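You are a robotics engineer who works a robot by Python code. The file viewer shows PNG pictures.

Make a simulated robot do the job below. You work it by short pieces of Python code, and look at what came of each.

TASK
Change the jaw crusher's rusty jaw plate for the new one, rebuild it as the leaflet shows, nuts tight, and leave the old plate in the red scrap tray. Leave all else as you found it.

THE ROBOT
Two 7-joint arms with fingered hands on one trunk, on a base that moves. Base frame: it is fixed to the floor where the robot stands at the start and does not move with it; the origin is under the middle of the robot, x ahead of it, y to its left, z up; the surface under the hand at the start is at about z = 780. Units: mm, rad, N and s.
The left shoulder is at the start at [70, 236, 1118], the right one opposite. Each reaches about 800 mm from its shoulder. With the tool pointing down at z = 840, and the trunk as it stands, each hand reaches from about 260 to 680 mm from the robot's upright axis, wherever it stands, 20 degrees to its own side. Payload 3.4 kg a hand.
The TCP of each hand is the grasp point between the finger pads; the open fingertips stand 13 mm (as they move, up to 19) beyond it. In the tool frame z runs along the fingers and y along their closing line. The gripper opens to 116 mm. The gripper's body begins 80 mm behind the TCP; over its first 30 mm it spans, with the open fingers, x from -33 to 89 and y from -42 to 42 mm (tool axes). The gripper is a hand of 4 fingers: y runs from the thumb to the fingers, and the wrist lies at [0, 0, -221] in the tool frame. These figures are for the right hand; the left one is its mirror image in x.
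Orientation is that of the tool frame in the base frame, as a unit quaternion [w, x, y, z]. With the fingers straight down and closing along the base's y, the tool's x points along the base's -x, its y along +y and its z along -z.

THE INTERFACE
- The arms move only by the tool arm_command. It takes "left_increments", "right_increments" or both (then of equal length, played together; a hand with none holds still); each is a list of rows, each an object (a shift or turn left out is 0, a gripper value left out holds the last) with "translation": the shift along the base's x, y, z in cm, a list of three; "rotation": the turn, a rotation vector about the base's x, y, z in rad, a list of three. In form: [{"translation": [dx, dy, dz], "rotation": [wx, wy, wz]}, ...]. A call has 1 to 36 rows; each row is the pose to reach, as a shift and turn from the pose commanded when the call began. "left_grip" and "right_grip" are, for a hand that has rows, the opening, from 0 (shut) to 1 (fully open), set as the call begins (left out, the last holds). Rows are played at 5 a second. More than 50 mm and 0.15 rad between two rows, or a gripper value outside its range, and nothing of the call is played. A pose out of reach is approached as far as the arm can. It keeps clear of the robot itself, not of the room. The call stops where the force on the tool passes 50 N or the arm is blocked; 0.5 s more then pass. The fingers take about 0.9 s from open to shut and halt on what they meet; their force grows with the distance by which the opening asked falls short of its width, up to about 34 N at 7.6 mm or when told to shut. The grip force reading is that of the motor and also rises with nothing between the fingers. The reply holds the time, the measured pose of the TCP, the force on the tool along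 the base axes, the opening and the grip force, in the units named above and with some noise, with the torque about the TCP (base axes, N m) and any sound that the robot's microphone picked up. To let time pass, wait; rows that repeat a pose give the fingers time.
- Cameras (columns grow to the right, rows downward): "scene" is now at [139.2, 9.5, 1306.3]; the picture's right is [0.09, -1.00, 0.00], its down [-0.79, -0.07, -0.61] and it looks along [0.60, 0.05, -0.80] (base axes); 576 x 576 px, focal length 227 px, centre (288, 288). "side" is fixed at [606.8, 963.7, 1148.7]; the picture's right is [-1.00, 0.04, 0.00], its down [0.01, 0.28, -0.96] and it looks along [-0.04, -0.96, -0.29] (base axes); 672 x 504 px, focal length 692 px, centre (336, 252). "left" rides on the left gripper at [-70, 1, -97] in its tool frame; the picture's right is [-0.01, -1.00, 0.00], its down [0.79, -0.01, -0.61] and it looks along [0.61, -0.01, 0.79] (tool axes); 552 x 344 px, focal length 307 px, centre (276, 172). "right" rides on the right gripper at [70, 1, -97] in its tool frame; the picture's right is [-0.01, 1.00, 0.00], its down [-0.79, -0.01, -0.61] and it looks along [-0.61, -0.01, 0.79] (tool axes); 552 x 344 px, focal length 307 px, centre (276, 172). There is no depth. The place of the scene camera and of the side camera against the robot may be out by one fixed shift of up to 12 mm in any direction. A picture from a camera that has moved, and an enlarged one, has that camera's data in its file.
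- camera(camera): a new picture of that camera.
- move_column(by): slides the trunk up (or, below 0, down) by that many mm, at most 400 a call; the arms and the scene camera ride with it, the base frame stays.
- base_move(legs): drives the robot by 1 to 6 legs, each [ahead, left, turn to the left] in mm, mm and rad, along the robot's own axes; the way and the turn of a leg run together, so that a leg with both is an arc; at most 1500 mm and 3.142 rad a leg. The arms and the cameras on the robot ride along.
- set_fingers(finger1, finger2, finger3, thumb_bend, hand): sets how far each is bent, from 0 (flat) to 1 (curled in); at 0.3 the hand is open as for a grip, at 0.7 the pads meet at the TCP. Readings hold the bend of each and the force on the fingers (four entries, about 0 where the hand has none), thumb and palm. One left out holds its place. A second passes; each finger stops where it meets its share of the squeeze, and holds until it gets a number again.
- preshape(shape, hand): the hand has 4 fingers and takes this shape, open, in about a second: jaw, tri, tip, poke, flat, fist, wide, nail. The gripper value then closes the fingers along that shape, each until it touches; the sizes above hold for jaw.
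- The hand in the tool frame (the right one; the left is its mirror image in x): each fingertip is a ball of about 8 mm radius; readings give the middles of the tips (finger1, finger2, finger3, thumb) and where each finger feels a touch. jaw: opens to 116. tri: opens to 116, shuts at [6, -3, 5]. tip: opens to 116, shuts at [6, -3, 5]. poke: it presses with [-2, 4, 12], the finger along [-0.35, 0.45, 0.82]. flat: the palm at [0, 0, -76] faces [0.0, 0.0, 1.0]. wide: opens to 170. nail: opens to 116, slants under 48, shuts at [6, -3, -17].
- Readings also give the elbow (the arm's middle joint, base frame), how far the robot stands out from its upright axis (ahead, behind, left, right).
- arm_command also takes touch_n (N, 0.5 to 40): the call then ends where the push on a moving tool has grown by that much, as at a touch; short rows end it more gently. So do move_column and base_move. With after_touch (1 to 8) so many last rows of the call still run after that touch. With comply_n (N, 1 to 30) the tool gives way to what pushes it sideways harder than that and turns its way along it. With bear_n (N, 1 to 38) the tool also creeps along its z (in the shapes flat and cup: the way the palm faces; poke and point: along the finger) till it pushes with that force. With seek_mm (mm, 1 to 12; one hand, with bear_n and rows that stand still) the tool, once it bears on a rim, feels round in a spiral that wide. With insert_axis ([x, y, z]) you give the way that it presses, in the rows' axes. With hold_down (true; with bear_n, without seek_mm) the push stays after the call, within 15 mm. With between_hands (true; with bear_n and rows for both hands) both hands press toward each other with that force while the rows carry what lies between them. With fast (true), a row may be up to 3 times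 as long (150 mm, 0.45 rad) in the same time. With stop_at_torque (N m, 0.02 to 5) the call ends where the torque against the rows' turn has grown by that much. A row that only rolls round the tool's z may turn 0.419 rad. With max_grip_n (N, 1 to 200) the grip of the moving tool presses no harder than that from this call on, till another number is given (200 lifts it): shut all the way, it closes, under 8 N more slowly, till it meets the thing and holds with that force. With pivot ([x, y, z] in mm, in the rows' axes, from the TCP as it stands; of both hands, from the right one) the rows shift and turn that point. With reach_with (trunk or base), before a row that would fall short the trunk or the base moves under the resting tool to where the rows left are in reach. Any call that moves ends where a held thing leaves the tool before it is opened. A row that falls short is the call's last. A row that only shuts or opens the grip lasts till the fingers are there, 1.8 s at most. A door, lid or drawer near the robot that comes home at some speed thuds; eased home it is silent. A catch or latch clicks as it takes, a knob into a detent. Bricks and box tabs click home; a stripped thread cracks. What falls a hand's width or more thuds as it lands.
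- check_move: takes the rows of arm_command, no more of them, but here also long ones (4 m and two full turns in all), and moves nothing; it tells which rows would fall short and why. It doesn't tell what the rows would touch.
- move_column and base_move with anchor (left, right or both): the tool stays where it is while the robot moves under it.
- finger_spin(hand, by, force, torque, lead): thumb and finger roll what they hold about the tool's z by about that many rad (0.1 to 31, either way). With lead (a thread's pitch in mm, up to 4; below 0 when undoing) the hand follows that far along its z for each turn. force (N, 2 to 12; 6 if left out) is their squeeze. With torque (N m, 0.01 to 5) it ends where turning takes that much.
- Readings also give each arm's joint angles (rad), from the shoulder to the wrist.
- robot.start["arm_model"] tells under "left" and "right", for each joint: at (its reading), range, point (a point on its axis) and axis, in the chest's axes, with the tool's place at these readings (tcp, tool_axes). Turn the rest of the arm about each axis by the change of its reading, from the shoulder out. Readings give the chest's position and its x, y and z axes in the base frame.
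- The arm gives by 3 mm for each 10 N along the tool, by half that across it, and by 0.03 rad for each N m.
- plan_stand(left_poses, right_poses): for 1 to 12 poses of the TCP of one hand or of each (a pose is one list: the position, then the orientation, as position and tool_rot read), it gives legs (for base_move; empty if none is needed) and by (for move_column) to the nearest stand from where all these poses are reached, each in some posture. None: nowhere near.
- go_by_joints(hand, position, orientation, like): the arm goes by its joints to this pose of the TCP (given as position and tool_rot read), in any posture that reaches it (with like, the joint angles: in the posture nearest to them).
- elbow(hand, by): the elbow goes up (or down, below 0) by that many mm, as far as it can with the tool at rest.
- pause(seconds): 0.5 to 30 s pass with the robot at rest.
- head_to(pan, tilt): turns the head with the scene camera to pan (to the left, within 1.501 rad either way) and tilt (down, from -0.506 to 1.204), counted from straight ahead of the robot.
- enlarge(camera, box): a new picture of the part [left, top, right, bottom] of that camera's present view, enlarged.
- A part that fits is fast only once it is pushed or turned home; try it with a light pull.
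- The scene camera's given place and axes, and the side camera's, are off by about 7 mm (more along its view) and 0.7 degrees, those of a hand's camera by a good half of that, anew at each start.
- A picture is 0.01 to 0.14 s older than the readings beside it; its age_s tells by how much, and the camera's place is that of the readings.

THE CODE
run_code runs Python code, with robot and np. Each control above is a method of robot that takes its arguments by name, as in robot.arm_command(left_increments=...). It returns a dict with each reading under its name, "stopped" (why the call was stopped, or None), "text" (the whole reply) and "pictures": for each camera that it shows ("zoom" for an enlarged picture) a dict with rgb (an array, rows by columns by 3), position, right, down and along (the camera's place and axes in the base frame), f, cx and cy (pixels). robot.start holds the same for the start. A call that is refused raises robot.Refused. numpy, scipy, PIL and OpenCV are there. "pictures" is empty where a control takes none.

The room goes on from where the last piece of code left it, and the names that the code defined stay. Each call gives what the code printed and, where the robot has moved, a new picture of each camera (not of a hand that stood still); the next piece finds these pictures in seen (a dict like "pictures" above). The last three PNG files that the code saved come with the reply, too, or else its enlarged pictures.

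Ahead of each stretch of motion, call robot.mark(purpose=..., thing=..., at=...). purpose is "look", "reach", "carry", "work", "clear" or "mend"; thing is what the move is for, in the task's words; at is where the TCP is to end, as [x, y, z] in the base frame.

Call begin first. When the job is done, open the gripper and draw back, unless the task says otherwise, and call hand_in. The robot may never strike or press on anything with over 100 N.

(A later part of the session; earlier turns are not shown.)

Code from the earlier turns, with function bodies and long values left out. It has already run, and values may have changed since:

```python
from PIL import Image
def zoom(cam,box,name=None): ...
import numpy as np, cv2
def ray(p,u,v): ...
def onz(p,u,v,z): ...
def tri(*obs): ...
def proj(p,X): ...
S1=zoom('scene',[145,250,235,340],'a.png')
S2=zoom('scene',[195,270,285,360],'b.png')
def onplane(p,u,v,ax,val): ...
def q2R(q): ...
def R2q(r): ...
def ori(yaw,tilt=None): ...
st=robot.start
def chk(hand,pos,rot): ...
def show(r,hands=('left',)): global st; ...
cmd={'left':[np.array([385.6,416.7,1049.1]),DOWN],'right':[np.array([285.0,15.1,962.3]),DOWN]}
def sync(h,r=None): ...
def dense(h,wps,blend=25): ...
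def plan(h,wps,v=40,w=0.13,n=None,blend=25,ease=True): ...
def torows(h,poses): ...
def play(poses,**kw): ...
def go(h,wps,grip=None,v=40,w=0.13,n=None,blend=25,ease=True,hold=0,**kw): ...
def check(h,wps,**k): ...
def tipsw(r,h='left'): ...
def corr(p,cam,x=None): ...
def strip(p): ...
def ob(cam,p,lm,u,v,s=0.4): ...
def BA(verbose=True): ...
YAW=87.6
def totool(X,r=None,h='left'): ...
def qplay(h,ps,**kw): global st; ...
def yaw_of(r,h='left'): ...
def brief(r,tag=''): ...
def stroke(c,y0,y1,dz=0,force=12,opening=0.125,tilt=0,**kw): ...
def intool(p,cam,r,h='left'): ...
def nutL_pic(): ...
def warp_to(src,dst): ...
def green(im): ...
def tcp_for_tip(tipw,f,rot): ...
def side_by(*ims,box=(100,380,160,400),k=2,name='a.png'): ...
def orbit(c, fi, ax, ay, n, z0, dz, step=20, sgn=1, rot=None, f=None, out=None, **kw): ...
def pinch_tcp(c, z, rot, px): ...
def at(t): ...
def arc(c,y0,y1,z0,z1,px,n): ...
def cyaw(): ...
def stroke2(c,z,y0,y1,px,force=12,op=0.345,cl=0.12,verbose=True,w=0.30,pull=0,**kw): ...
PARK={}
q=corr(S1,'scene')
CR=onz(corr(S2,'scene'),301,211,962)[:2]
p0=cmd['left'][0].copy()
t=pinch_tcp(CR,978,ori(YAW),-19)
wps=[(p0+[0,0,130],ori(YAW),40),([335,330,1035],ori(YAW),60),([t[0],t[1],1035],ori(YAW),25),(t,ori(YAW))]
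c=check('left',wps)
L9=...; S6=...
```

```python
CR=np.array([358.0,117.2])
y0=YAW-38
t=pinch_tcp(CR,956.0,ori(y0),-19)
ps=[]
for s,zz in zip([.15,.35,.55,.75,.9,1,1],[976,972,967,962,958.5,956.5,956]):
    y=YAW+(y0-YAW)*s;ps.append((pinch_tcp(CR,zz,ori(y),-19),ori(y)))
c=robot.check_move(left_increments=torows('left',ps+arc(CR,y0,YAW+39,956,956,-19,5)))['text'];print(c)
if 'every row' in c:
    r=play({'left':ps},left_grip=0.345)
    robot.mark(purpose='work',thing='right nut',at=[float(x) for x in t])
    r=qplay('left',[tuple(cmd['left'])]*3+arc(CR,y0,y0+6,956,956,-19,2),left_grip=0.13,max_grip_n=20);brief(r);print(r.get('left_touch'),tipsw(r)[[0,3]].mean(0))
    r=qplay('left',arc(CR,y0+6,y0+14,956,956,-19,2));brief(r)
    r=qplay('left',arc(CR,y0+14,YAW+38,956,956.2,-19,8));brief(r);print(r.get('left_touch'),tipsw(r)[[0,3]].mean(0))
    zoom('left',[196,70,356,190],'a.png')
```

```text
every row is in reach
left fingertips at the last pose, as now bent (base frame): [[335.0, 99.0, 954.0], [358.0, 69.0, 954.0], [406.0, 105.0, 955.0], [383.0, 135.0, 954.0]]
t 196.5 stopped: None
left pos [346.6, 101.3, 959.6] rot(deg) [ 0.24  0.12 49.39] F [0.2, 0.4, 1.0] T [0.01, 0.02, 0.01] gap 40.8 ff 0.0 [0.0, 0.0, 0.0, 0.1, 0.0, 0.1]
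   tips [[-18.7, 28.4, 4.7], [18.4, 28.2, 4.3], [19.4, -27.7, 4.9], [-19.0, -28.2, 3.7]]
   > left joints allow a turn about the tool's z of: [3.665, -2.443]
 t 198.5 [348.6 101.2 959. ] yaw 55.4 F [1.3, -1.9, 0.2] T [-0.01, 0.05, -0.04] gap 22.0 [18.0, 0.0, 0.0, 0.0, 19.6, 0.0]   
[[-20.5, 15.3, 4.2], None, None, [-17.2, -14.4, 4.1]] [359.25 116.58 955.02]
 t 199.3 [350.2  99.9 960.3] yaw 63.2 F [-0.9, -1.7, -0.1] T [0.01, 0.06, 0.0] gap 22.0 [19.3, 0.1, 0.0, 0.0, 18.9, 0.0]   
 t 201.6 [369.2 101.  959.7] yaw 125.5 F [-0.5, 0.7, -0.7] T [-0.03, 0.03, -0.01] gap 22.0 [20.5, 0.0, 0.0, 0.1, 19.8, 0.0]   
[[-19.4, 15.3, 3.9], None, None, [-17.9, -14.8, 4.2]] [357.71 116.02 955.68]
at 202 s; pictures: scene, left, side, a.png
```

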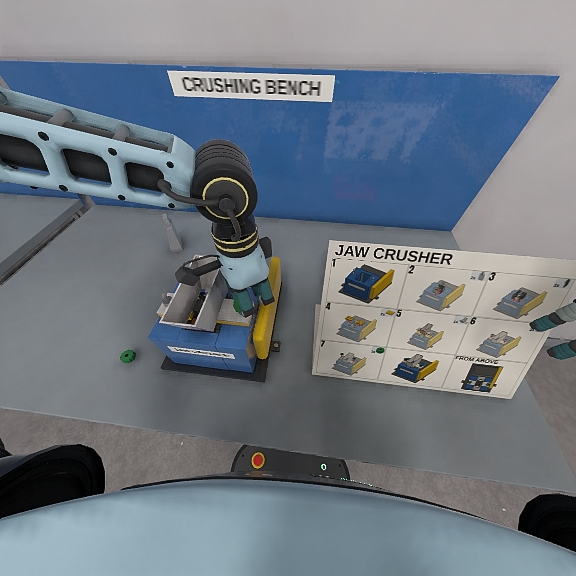

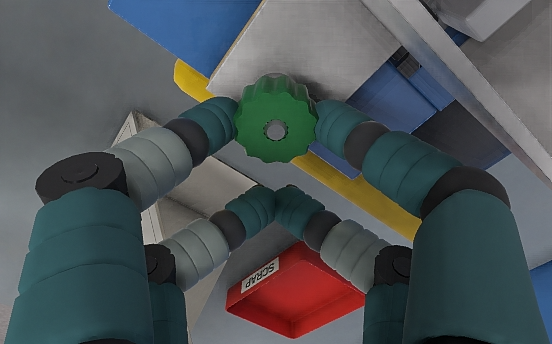

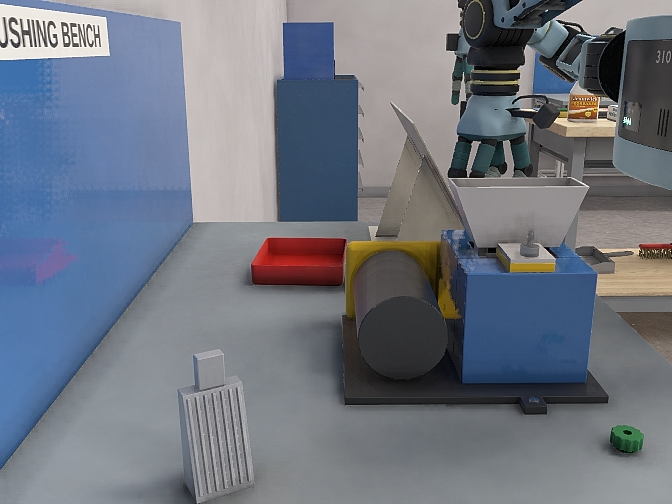

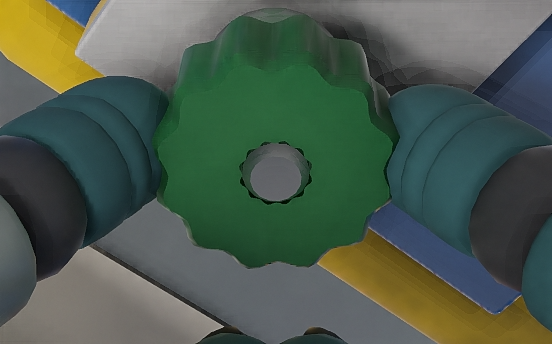

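```python
TRAY1=zoom('left',[210,225,390,344]);Image.fromarray(TRAY1['rgb']).save('tray1.png')
CR=np.array([358.0,116.8])
z=956.8
for i in range(19):
    pull=1.5 if i>=17 else 0
    r=stroke2(CR,z,YAW-39,YAW+39,-19,pull=pull,force=200,cl=0.165);z+=1.25*78/360
    if r['stopped']: break
    if pull and r['left_contact_force'][2]>-1.5: print('light');break
zoom('left',[196,70,356,190],'a.png');zoom('scene',[195,255,285,345],'b.png')
```

```text
t 206.0 [369.7 101.3 961.2] yaw 126.8 F [-3.9, 1.0, 1.0] T [0.03, 0.03, -0.02] gap 20.6 [13.4, 0.1, 0.1, 0.0, 11.2, 0.1]   
     t 210.6 [369.1 100.2 960.6] yaw 126.4 F [0.0, 0.3, 0.0] T [-0.07, -0.02, 0.0] gap 21.8 [12.6, 0.1, 0.0, 0.1, 12.6, 0.0]   
     t 215.3 [370.  101.  961.5] yaw 126.5 F [-1.8, -1.5, 0.2] T [-0.05, -0.01, 0.02] gap 21.6 [9.1, 0.0, 0.1, 0.0, 7.0, 0.1]   
     t 219.1 [370.8 102.4 960.7] yaw 126.8 F [-5.4, -0.1, -0.4] T [-0.07, 0.01, 0.02] gap 21.2 [16.2, 0.1, 0.0, 0.0, 12.9, 0.0]   
     t 223.2 [370.  102.  960.7] yaw 126.6 F [-2.8, -1.5, 0.3] T [-0.05, 0.09, 0.02] gap 21.5 [15.9, 0.0, 0.1, 0.0, 12.8, 0.0]   
     t 227.3 [370.6 102.1 961.2] yaw 126.5 F [-2.4, 0.1, 1.7] T [0.01, 0.01, 0.0] gap 20.4 [6.6, 0.0, 0.0, 0.0, 5.6, 0.1]   
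     t 231.4 [370.2 101.1 962.9] yaw 126.5 F [-2.4, 0.3, -1.4] T [-0.03, 0.01, -0.01] gap 20.8 [9.9, 0.1, 0.1, 0.0, 8.3, 0.0]   
     t 235.5 [368.8 101.3 962.1] yaw 126.4 F [-5.3, 6.6, 1.1] T [0.05, 0.01, 0.0] gap 21.5 [15.5, 0.1, 0.0, 0.0, 14.6, 0.0]   
     t 239.6 [370.  102.8 963. ] yaw 126.7 F [-2.2, 1.3, -0.9] T [-0.06, -0.01, -0.02] gap 19.9 [9.9, 0.0, 0.0, 0.0, 9.1, 0.0]   
     t 243.7 [370.6 103.3 963. ] yaw 126.9 F [-6.0, 1.1, 1.1] T [-0.05, 0.08, 0.08] gap 21.5 [16.2, 0.0, 0.0, 0.0, 10.7, 0.1]   
     t 247.8 [369.5 102.6 962.8] yaw 126.6 F [-2.1, 1.9, 0.0] T [-0.01, 0.05, -0.01] gap 20.8 [5.8, 0.0, 0.1, 0.0, 5.9, 0.0]   
     t 251.9 [369.  100.1 963.5] yaw 126.4 F [0.2, 0.2, 1.9] T [0.0, 0.01, -0.04] gap 21.1 [8.5, 0.0, 0.0, 0.1, 9.0, 0.1]   
     t 256.2 [369.8 101.8 963.7] yaw 126.5 F [-3.2, 1.3, -0.4] T [-0.02, 0.02, 0.0] gap 22.7 [18.7, 0.0, 0.1, 0.0, 17.3, 0.0]   
     t 260.3 [370.  101.5 963.6] yaw 126.7 F [1.0, 1.0, 1.2] T [0.02, 0.0, -0.07] gap 20.5 [4.6, 0.0, 0.0, 0.0, 5.9, 0.0]   
     t 264.4 [369.9 102.1 963.9] yaw 126.5 F [-1.4, 1.4, -0.8] T [-0.04, 0.0, -0.02] gap 20.5 [10.5, 0.0, 0.1, 0.0, 9.8, 0.0]   
     t 268.5 [370.4 102.  964.8] yaw 126.9 F [-5.4, 1.4, 0.8] T [-0.02, 0.06, 0.04] gap 20.4 [10.7, 0.1, 0.0, 0.0, 8.7, 0.0]   
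     t 272.6 [369.6 101.8 964.7] yaw 126.8 F [-2.4, 1.0, 0.3] T [0.0, 0.03, -0.04] gap 20.7 [12.8, 0.1, 0.0, 0.1, 11.3, 0.0]   
pull t 276.7 [368.2 103.  966.3] yaw 126.4 F [-3.8, 2.9, 0.7] T [-0.02, 0.02, 0.04] gap 23.0 [19.2, 0.1, 0.0, 0.1, 17.7, 0.0]   
light
at 277 s; pictures: scene, left, side, tray1.png, a.png, b.png
```

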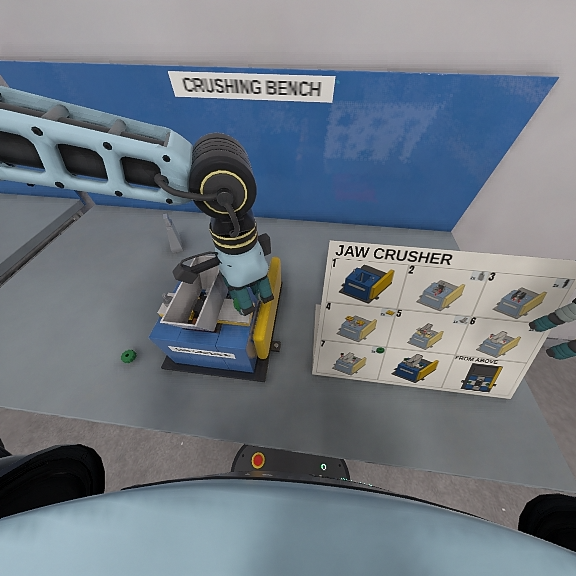

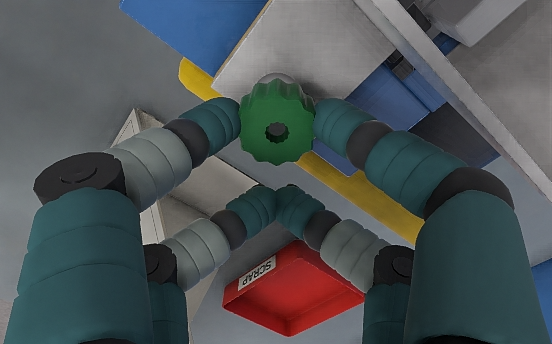

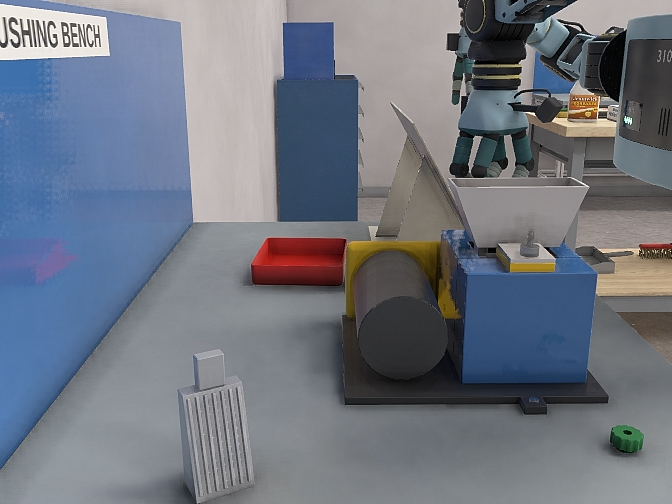

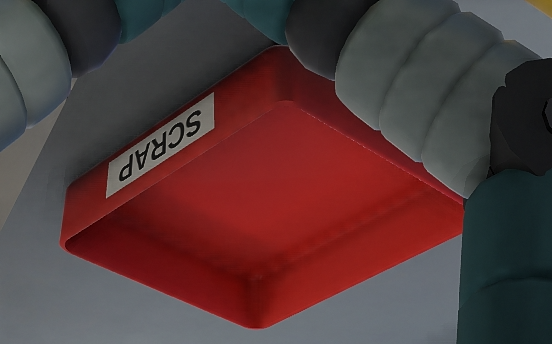

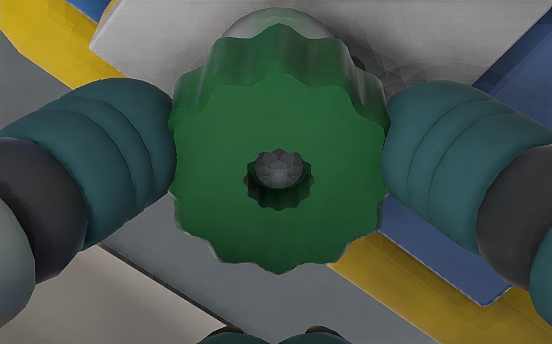

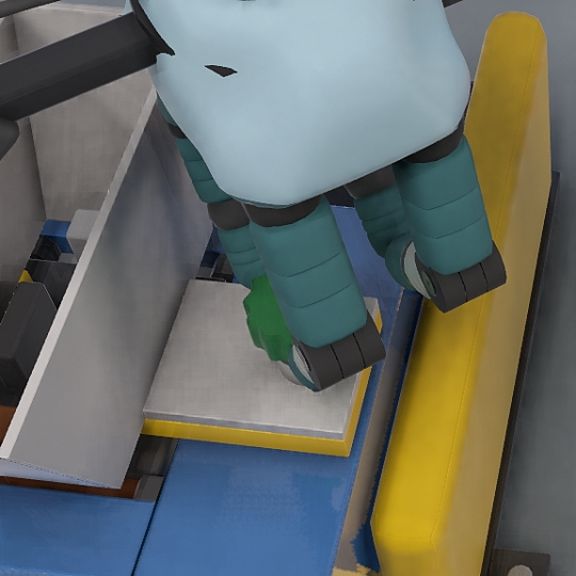

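```python
robot.mark(purpose='carry',thing='right nut',at=[369,376,797])
p0,r0=cmd['left']
r=go('left',[(p0+[0,0,20],r0)],v=4,ease=False,touch_n=5)
zoom('left',[196,70,356,190],'a.png')
```

```text
t 277.7 stopped: stopped in row 3 (left hand): the force on the tool changed by as much as was asked; the commanded pose now lies on the row's line, as far along as the tool got
left pos [368.6, 103.1, 966.8] rot(deg) [  0.57  -0.   126.77] F [-3.2, 3.9, -0.1] T [0.0, 0.04, 0.0] gap 21.9 ff 17.3 [15.8, 0.0, 0.1, 0.0, 15.1, 0.1]
   tips [[-18.8, 20.0, 4.4], [19.7, 6.2, -0.3], [19.4, -4.8, -0.2], [-17.9, -19.2, 4.1]]
   > left_touch: [[-17.4, 14.9, 4.0], -, -, [-16.7, -14.0, 3.7]]
   > left joints allow a turn about the tool's z of: [4.887, -1.047]
   > stopped in row 3 (left hand): the force on the tool changed by as much as was asked; the commanded pose now lies on the row's line, as far along as the tool got
at 278 s; pictures: scene, side, a.png
```

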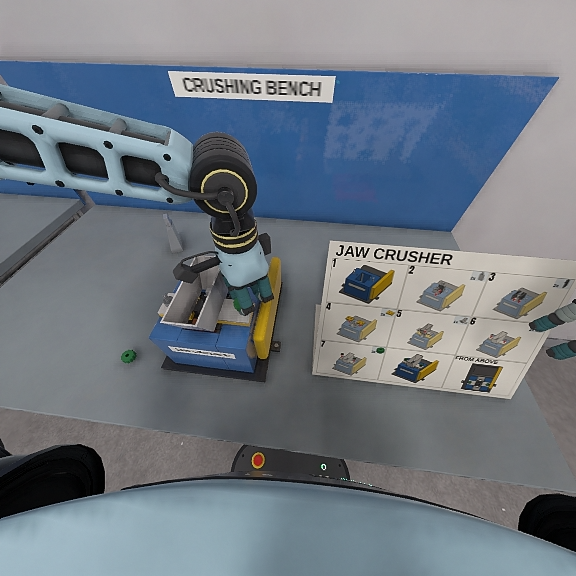

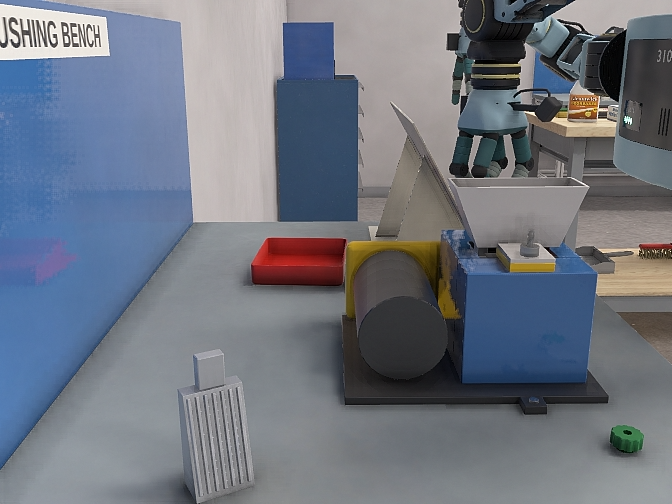

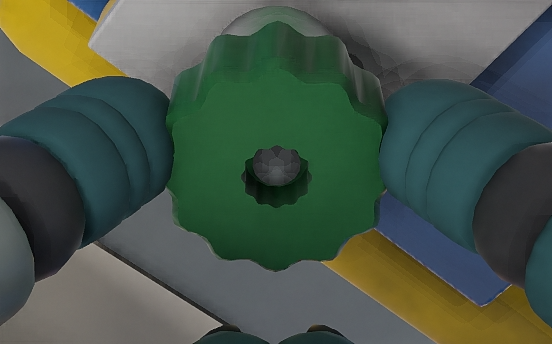

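```python
robot.mark(purpose='work',thing='right nut',at=[369,102,966])
CR=np.array([357.6,117.4]);z=961.8
for i in range(3):
    r=stroke2(CR,z,YAW-39,YAW+39,-19,force=200,cl=0.165);z+=1.25*78/360
    if r['stopped']: break
robot.mark(purpose='carry',thing='right nut',at=[369,376,797])
p0,r0=cmd['left']
r=go('left',[(p0+[0,0,20],r0)],v=4,ease=False,touch_n=6)
zoom('left',[196,70,356,190],'a.png')
```

```text
t 281.7 [369.6 100.1 967.1] yaw 126.3 F [-1.8, 0.6, 0.9] T [0.01, 0.03, -0.02] gap 21.1 [4.3, 0.1, 0.1, 0.0, 3.6, 0.0]   
     t 286.0 [369.9 101.7 966.1] yaw 126.4 F [0.0, -0.8, -0.1] T [0.0, -0.02, 0.06] gap 21.6 [13.4, 0.0, 0.1, 0.0, 12.8, 0.0]   
     t 290.1 [371.9  99.  967.4] yaw 126.4 F [-2.1, 0.9, 0.0] T [0.0, 0.05, 0.01] gap 21.5 [13.9, 0.1, 0.1, 0.0, 13.6, 0.0]   
t 291.6 stopped: None
left pos [372.7, 101.1, 987.4] rot(deg) [ -0.57  -0.28 126.25] F [-0.7, 0.2, -0.1] T [-0.01, 0.02, -0.03] gap 20.6 ff 8.5 [8.7, 0.1, 0.0, 0.1, 8.7, 0.0]
   tips [[-19.6, 20.5, 4.7], [19.1, 7.5, 0.8], [18.1, -7.0, 0.4], [-18.9, -19.0, 3.6]]
   > left_touch: [[-19.1, 13.4, 4.6], -, -, [-19.3, -13.8, 3.9]]
   > left joints allow a turn about the tool's z of: [4.887, -1.047]
at 292 s; pictures: scene, left, side, a.png
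```

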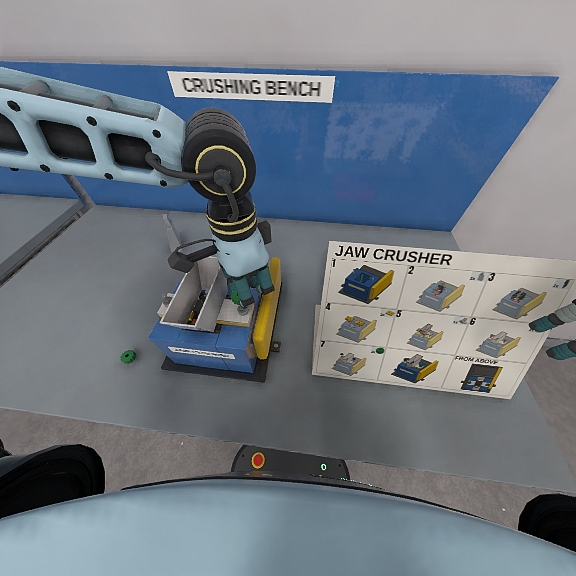

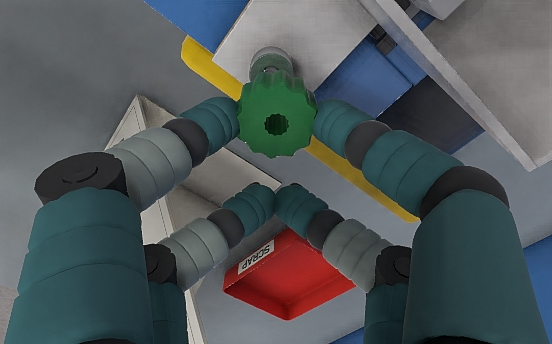

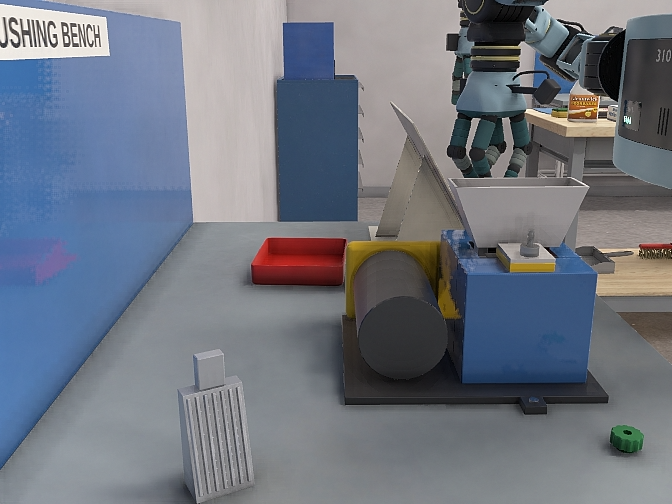

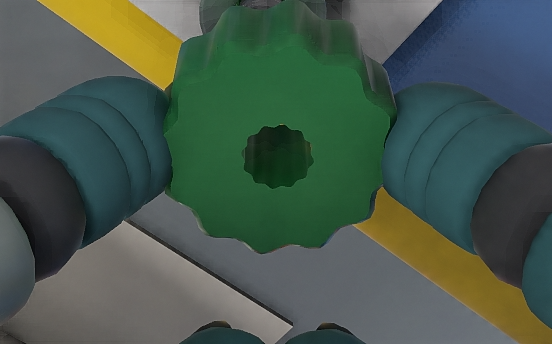

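```python
def release(grip,rows=2,**kw):
    p0,r0=cmd['left']
    r=qplay('left',[(p0.copy(),r0)]*rows,left_grip=grip,**kw);brief(r,'release')
    if max(r['left_finger forces'])>0.8:
        r=qplay('left',[(p0.copy(),r0)]*1);brief(r,'release')
    return r
t=pinch_tcp([370,397],806,ori(YAW),-19);print(t)
p0=cmd['left'][0]
wps=[([p0[0],p0[1],1040],ori(118),25),([369,370,1040],ori(YAW),60),(t,ori(YAW))]
c=check('left',wps);print(c)
if 'every row' in c:
    r=go('left',wps)
    r=go('left',[(t-[0,0,20],ori(YAW))],v=2.5,ease=False,touch_n=2.5)
    zoom('left',[196,70,356,190],'a.png');zoom('side',[520,390,640,480],'b.png')
```

```text
[369.2  378.02 810.3 ]
every row is in reach
left fingertips at the last pose, as now bent (base frame): [[352.0, 396.0, 806.0], [363.0, 358.0, 810.0], [377.0, 357.0, 811.0], [391.0, 395.0, 807.0]]
t 296.3 stopped: None
left pos [372.3, 376.8, 812.9] rot(deg) [-0.76  0.38 87.48] F [-0.6, 0.0, 0.1] T [0.0, 0.01, 0.0] gap 21.4 ff 9.1 [8.8, 0.1, 0.0, 0.1, 8.8, 0.1]
   tips [[-18.3, 19.2, 4.2], [19.1, 7.5, 0.8], [18.9, -6.4, 0.6], [-18.9, -19.0, 3.6]]
   > left_touch: [[-18.7, 13.9, 4.1], -, -, [-18.8, -14.2, 4.1]]
   > left joints allow a turn about the tool's z of: [3.491, -2.443]
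t 298.5 stopped: stopped in row 8 (left hand): the force on the tool changed by as much as was asked; the commanded pose now lies on the row's line, as far along as the tool got
left pos [372.1, 375.8, 797.0] rot(deg) [-0.89  0.13 87.41] F [0.6, 0.1, 0.8] T [0.02, 0.01, 0.02] gap 21.5 ff 11.0 [10.1, 0.0, 0.0, 0.0, 10.1, 0.0]
   tips [[-18.3, 19.2, 4.2], [19.4, 6.7, -0.3], [18.9, -6.4, -0.3], [-18.9, -19.0, 3.6]]
   > left_touch: [[-18.7, 13.0, 4.4], -, -, [-18.5, -13.9, 3.9]]
   > left joints allow a turn about the tool's z of: [3.491, -2.443]
   > stopped in row 8 (left hand): the force on the tool changed by as much as was asked; the commanded pose now lies on the row's line, as far along as the tool got
at 298 s; pictures: scene, left, side, a.png, b.png
```

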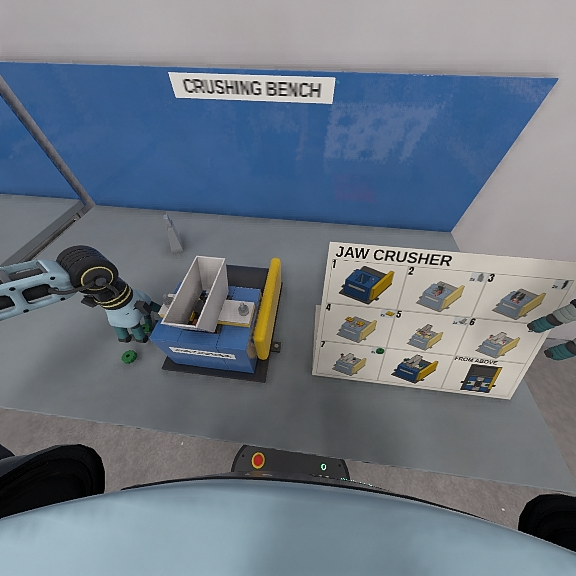

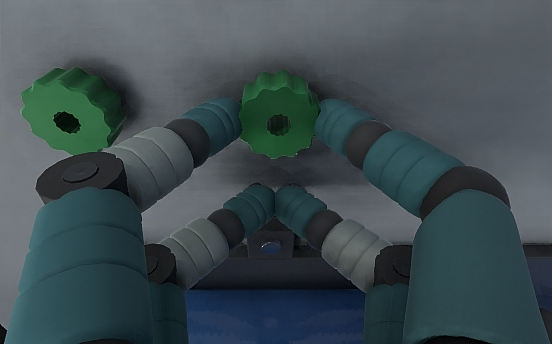

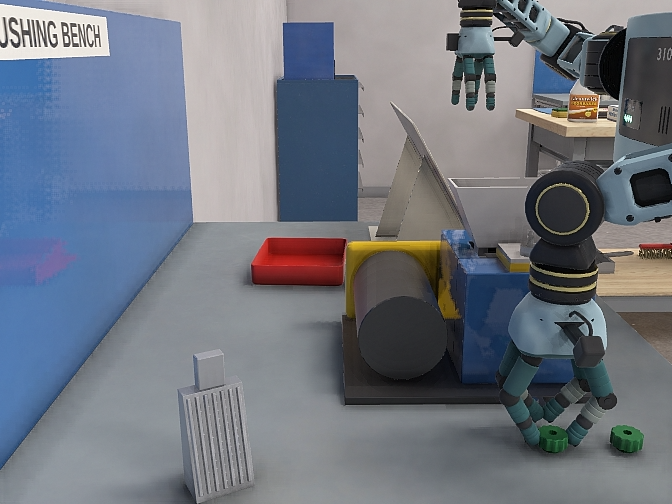

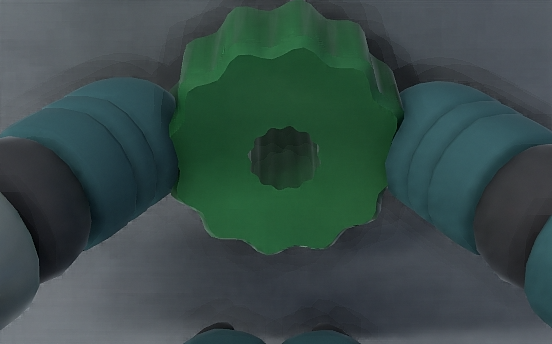

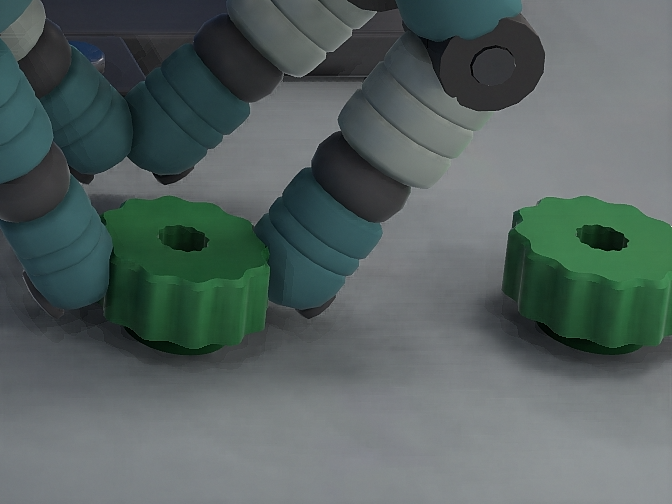

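```python
PARK['nutR']=tipsw(st)[[0,3]].mean(0)[:2];print(PARK)
robot.mark(purpose='clear',thing='right nut',at=[372,376,840])
r=release(0.36,rows=3)
p0=cmd['left'][0].copy()
CL=np.array([364.8,264.0])
t=pinch_tcp(CL,955,ori(YAW),19)
robot.mark(purpose='reach',thing='left spacer',at=[float(t[0]),float(t[1]),947])
r=go('left',[(p0+[0,0,30],ori(YAW),10),([368,372,990],ori(YAW),40),([t[0],t[1],990],ori(YAW),20),(t,ori(YAW))])
L10=zoom('left',[200,130,360,250],'a.png');D10=zoom('side',[480,190,600,280],'b.png')
```

```text
{'nutL': array([300.1, 394.7]), 'nutR': array([372.87, 394.34])}
release t 300.2 [370.7 376.  797.3] yaw 87.4 F [0.1, 0.7, 0.4] T [0.02, 0.04, 0.01] gap 43.0 [0.0, 0.0, 0.1, 0.0, 0.0, 0.1]   
t 303.0 stopped: None
left pos [365.2, 282.6, 957.4] rot(deg) [ 0.25  0.   87.57] F [0.2, -0.2, 0.3] T [-0.01, -0.01, 0.02] gap 42.8 ff 0.1 [0.1, 0.1, 0.1, 0.0, 0.1, 0.0]
   tips [[-18.6, 28.8, 3.3], [19.4, 28.4, 5.0], [19.1, -29.4, 4.3], [-19.4, -28.3, 3.9]]
   > left joints allow a turn about the tool's z of: [3.84, -2.443]
at 303 s; pictures: scene, left, side, a.png, b.png
```

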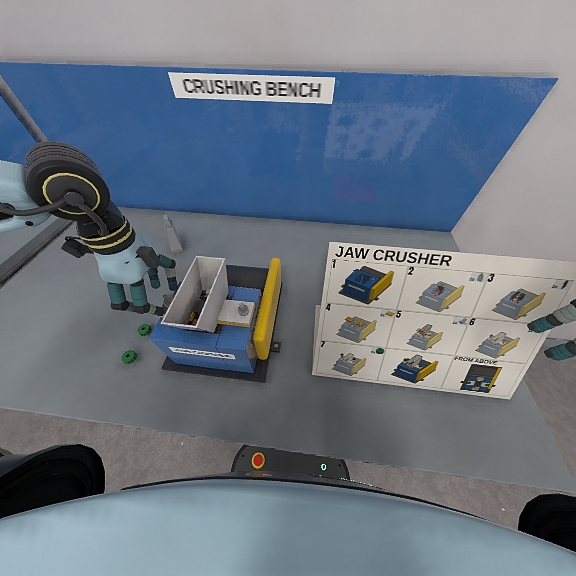

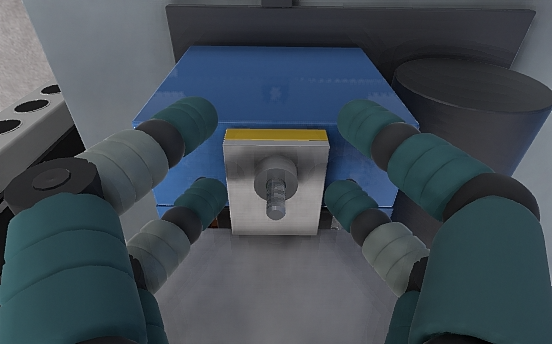

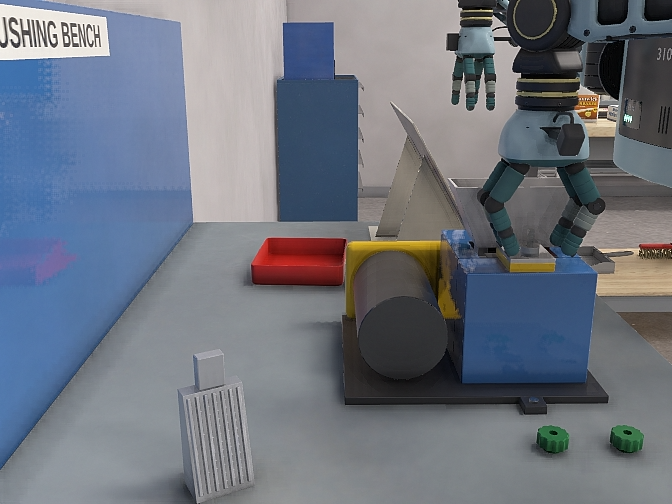

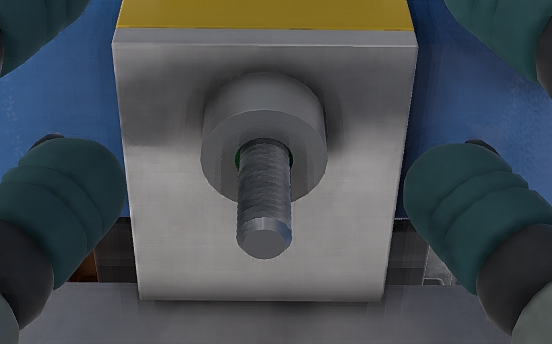

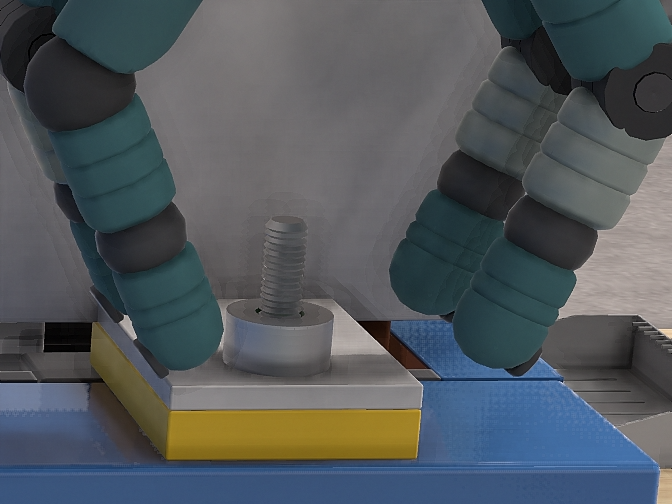

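```python
p0=cmd['left'][0].copy()
r=go('left',[(p0-[0,0,17],ori(YAW))],grip=0.25,v=2.5,ease=False,touch_n=2.0);print(r.get('left_touch'))
p1=cmd['left'][0].copy()
r=qplay('left',[(p1+[0,0,0.4],ori(YAW))]*3,left_grip=0.09,max_grip_n=8);show(r)
L11=zoom('left',[200,130,360,250],'a.png');D11=zoom('side',[480,190,600,280],'b.png')
```

```text
t 304.8 stopped: stopped in row 7 (left hand): the force on the tool changed by as much as was asked; the commanded pose now lies on the row's line, as far along as the tool got
left pos [364.5, 283.7, 948.6] rot(deg) [ 0.25  0.   87.57] F [-0.1, 0.2, -0.2] T [-0.01, 0.0, -0.03] gap 29.3 ff 0.0 [0.0, 0.0, 0.0, 0.0, 0.1, 0.0]
   tips [[-19.0, 22.1, 4.4], [18.5, 22.8, 5.2], [18.7, -23.4, 5.5], [-19.0, -21.7, 3.9]]
   > left joints allow a turn about the tool's z of: [3.84, -2.443]
   > stopped in row 7 (left hand): the force on the tool changed by as much as was asked; the commanded pose now lies on the row's line, as far along as the tool got
None
t 306.0 stopped: None
left pos [364.4, 282.8, 949.9] rot(deg) [ 0.25  0.   87.57] F [0.1, 0.5, 0.6] T [-0.01, 0.0, -0.04] gap 14.6 ff 8.1 [0.1, 0.7, 0.8, 0.0, 0.0, 0.0]
   tips [[-18.9, 13.4, 3.7], [19.0, 15.9, 3.6], [19.0, -17.2, 5.1], [-18.8, -13.1, 4.1]]
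   > left_mean force: [0.22, -0.22, 0.17]
   > left_touch: [-, [19.1, 8.9, 4.2], [20.6, -10.8, 5.3], -]
   > right_mean force: [-0.27, -0.23, -0.21]
   > left joints allow a turn about the tool's z of: [3.84, -2.443]
at 306 s; pictures: scene, left, side, a.png, b.png
```

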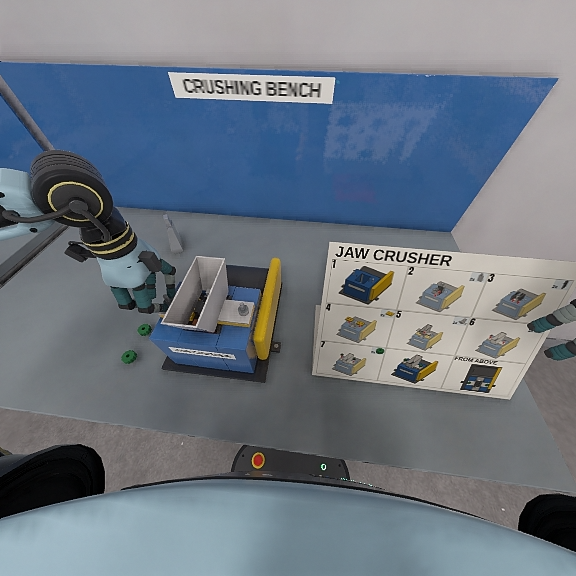

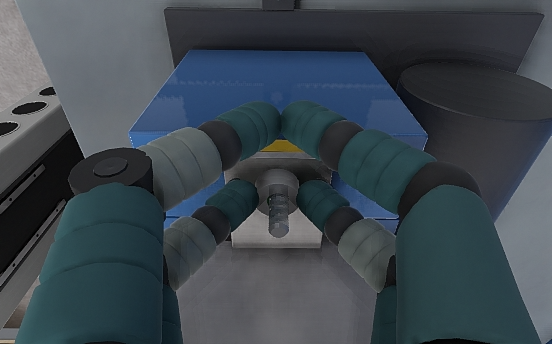

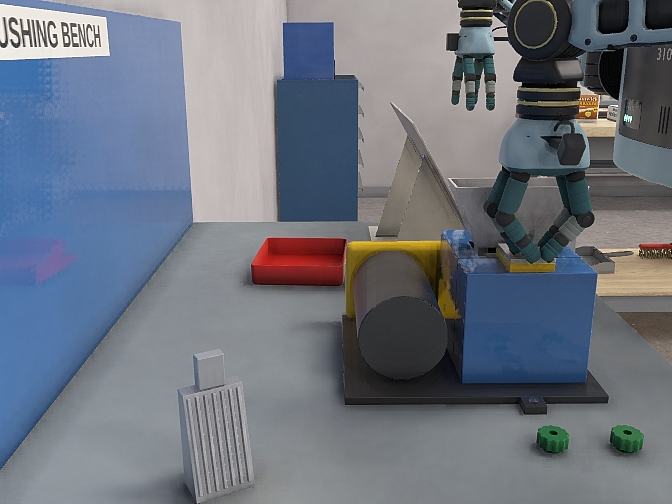

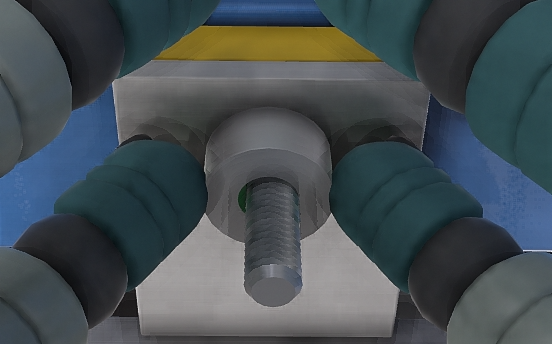

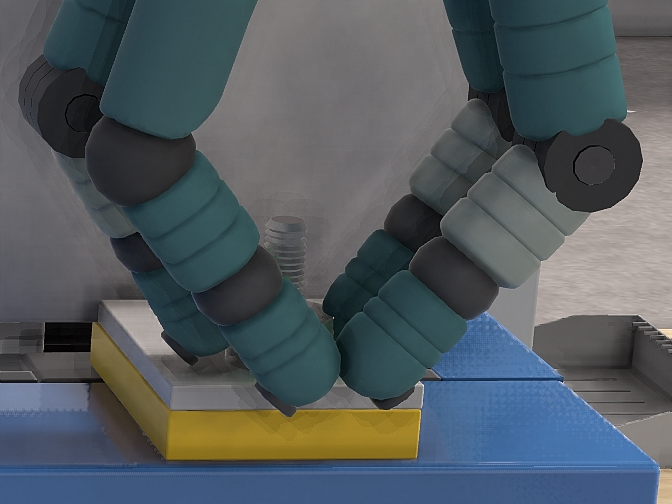

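```python
robot.mark(purpose='carry',thing='left spacer',at=[431,414,794])
p0=cmd['left'][0].copy()
r=go('left',[(p0+[0,0,34],ori(YAW))],v=5,ease=False,touch_n=4)
L12=zoom('left',[200,130,360,250],'a.png');D12=zoom('side',[480,170,600,260],'b.png')
```

```text
t 308.2 stopped: None
left pos [365.1, 283.7, 982.5] rot(deg) [ 0.25  0.   87.57] F [-0.7, -0.1, 0.1] T [0.02, 0.02, 0.01] gap 12.7 ff 8.3 [0.0, 5.7, 5.8, 0.1, 0.0, 0.0]
   tips [[-18.6, 5.3, 0.8], [19.5, 14.0, 5.1], [18.9, -16.2, 3.8], [-19.2, -8.3, 1.7]]
   > left_touch: [-, [21.5, 9.1, 4.6], [20.9, -11.2, 3.9], -]
   > left joints allow a turn about the tool's z of: [3.84, -2.443]
at 308 s; pictures: scene, left, side, a.png, b.png
```

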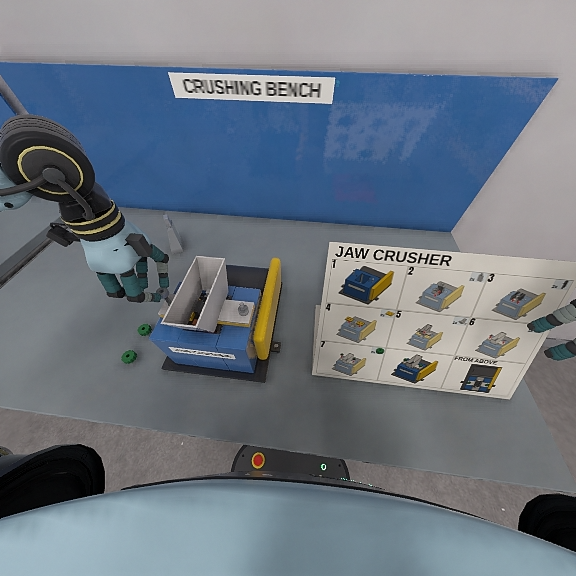

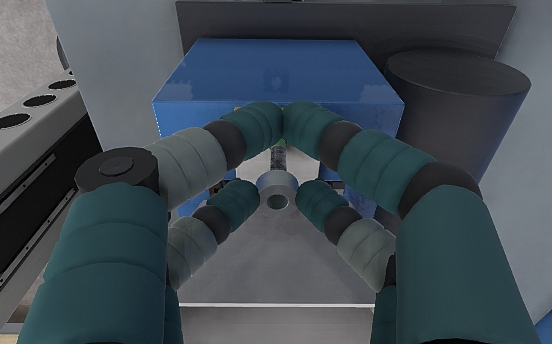

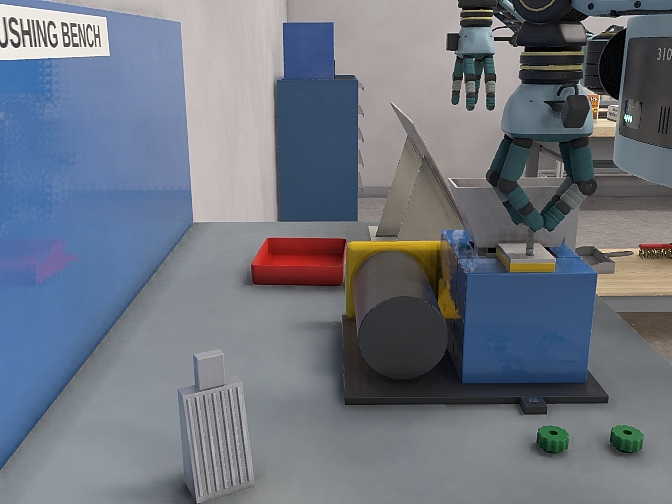

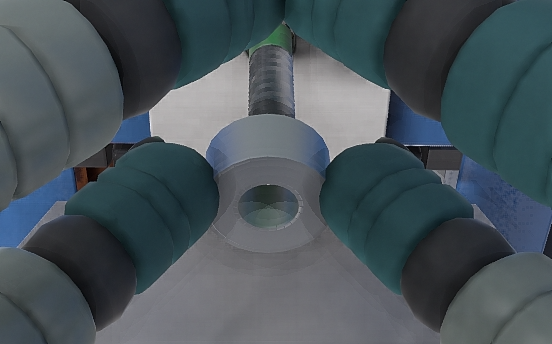

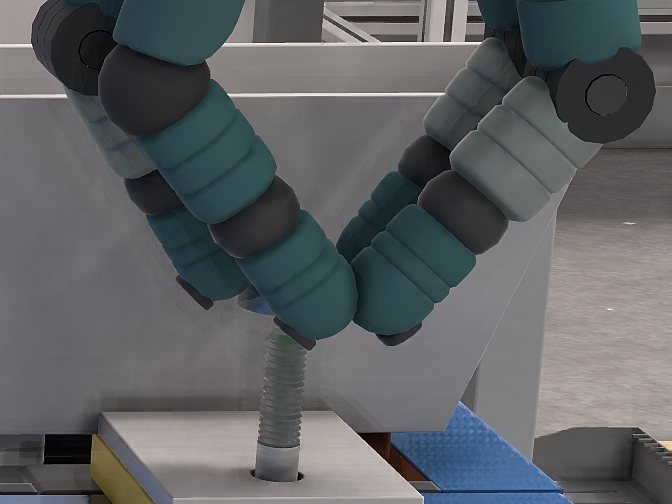

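```python
t=pinch_tcp([435,395],799,ori(YAW),20.5)
wps=[([400,395,985],ori(YAW),50),([t[0],t[1],870],ori(YAW),30),(t,ori(YAW))]
r=go('left',wps)
r=go('left',[(t-[0,0,15],ori(YAW))],v=2.5,ease=False,touch_n=2.0)
zoom('left',[200,130,360,250],'a.png');zoom('side',[430,400,550,490],'b.png')
```

```text
t 310.7 stopped: None
left pos [435.5, 414.9, 804.8] rot(deg) [-0.25 -0.13 87.57] F [-1.0, -0.4, -0.6] T [-0.01, 0.01, 0.02] gap 12.6 ff 8.5 [0.0, 5.3, 5.2, 0.0, 0.0, 0.0]
   tips [[-18.6, 5.3, 0.8], [19.5, 14.0, 5.1], [18.9, -16.2, 3.8], [-19.2, -8.3, 1.7]]
   > left_touch: [-, [21.1, 8.9, 3.8], [21.1, -10.0, 4.0], -]
   > left joints allow a turn about the tool's z of: [3.316, -3.142]
t 312.5 stopped: stopped in row 6 (left hand): the force on the tool changed by as much as was asked; the commanded pose now lies on the row's line, as far along as the tool got
left pos [435.6, 414.5, 793.1] rot(deg) [-0.25  0.   87.57] F [0.0, 1.2, 0.7] T [-0.03, 0.02, 0.01] gap 12.6 ff 7.9 [0.1, 5.7, 5.6, 0.1, 0.0, 0.0]
   tips [[-18.6, 5.3, 0.8], [19.5, 14.0, 5.1], [18.9, -15.1, 3.7], [-19.2, -8.3, 1.7]]
   > left_touch: [-, [21.3, 8.3, 4.5], [21.5, -10.1, 4.1], -]
   > left joints allow a turn about the tool's z of: [3.316, -3.142]
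   > stopped in row 6 (left hand): the force on the tool changed by as much as was asked; the commanded pose now lies on the row's line, as far along as the tool got
at 313 s; pictures: scene, left, side, a.png, b.png
```

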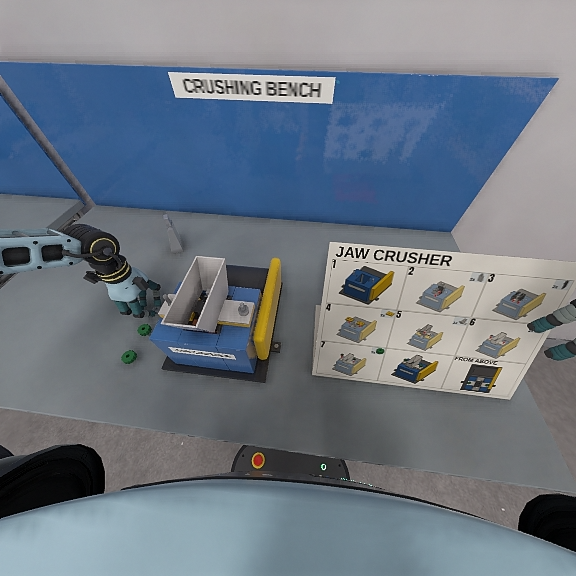

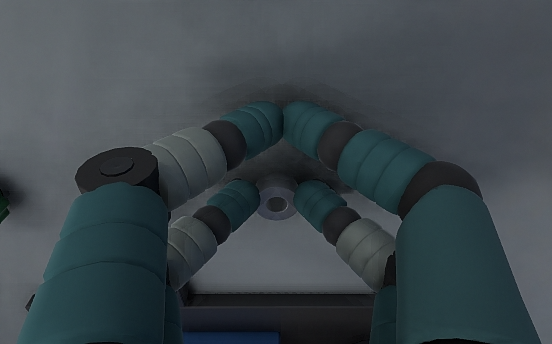

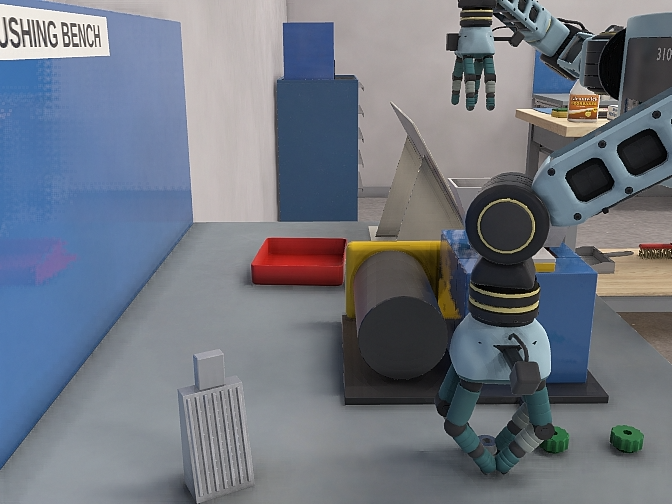

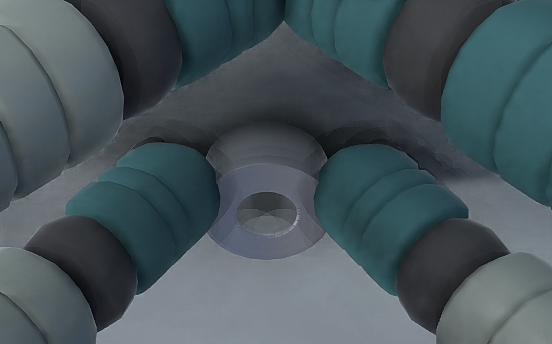

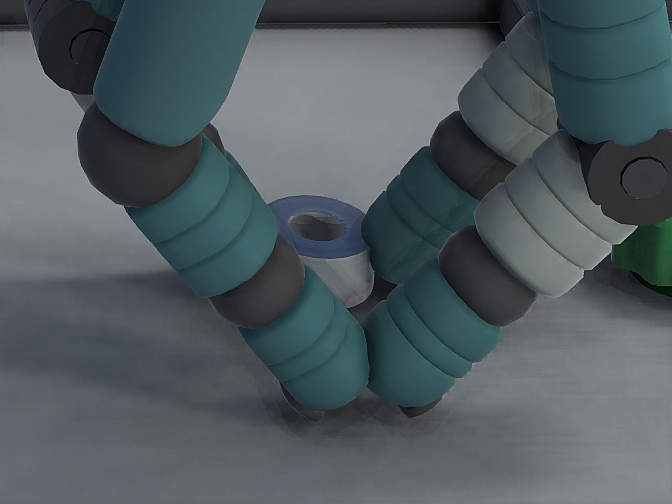

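```python
PARK['spL']=(np.array(st['left_position'])+q2R(st['left_tool_rot']).apply([22,-0.5,0]))[:2]
robot.mark(purpose='clear',thing='left spacer',at=[435,414,840])
r=release(0.27,rows=3)
p0=cmd['left'][0].copy()
CR=np.array([358.0,117.0])
t=pinch_tcp(CR,955,ori(YAW),-19)
robot.mark(purpose='reach',thing='right spacer',at=[float(t[0]),float(t[1]),948])
wps=[(p0+[0,0,130],ori(YAW),40),([400,330,1035],ori(YAW),60),([t[0],t[1],1035],ori(YAW),25),(t,ori(YAW))]
c=check('left',wps);print(c)
if 'every row' in c:
    r=go('left',wps)
    L13=zoom('left',[196,50,356,170],'a.png');S7=zoom('scene',[195,255,285,345],'b.png')
```

```text
release t 314.1 [435.5 414.5 793.4] yaw 87.6 F [0.0, -0.1, 1.0] T [0.0, 0.03, -0.01] gap 31.7 [0.1, 0.0, 0.5, 0.0, 0.1, 0.0]   
every row is in reach
left fingertips at the last pose, as now bent (base frame): [[335.0, 119.0, 955.0], [333.0, 81.0, 954.0], [381.0, 79.0, 953.0], [382.0, 117.0, 953.0]]
t 318.7 stopped: None
left pos [356.1, 98.1, 957.2] rot(deg) [ 0.13 -0.25 87.57] F [0.0, -1.0, 0.4] T [0.03, 0.0, -0.01] gap 31.9 ff 0.1 [0.1, 0.0, 0.0, 0.0, 0.0, 0.1]
   tips [[-18.4, 22.5, 3.5], [19.1, 22.9, 3.6], [18.8, -23.3, 4.7], [-19.1, -24.2, 5.2]]
   > left joints allow a turn about the tool's z of: [4.363, -1.745]
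at 319 s; pictures: scene, left, side, a.png, b.png
```

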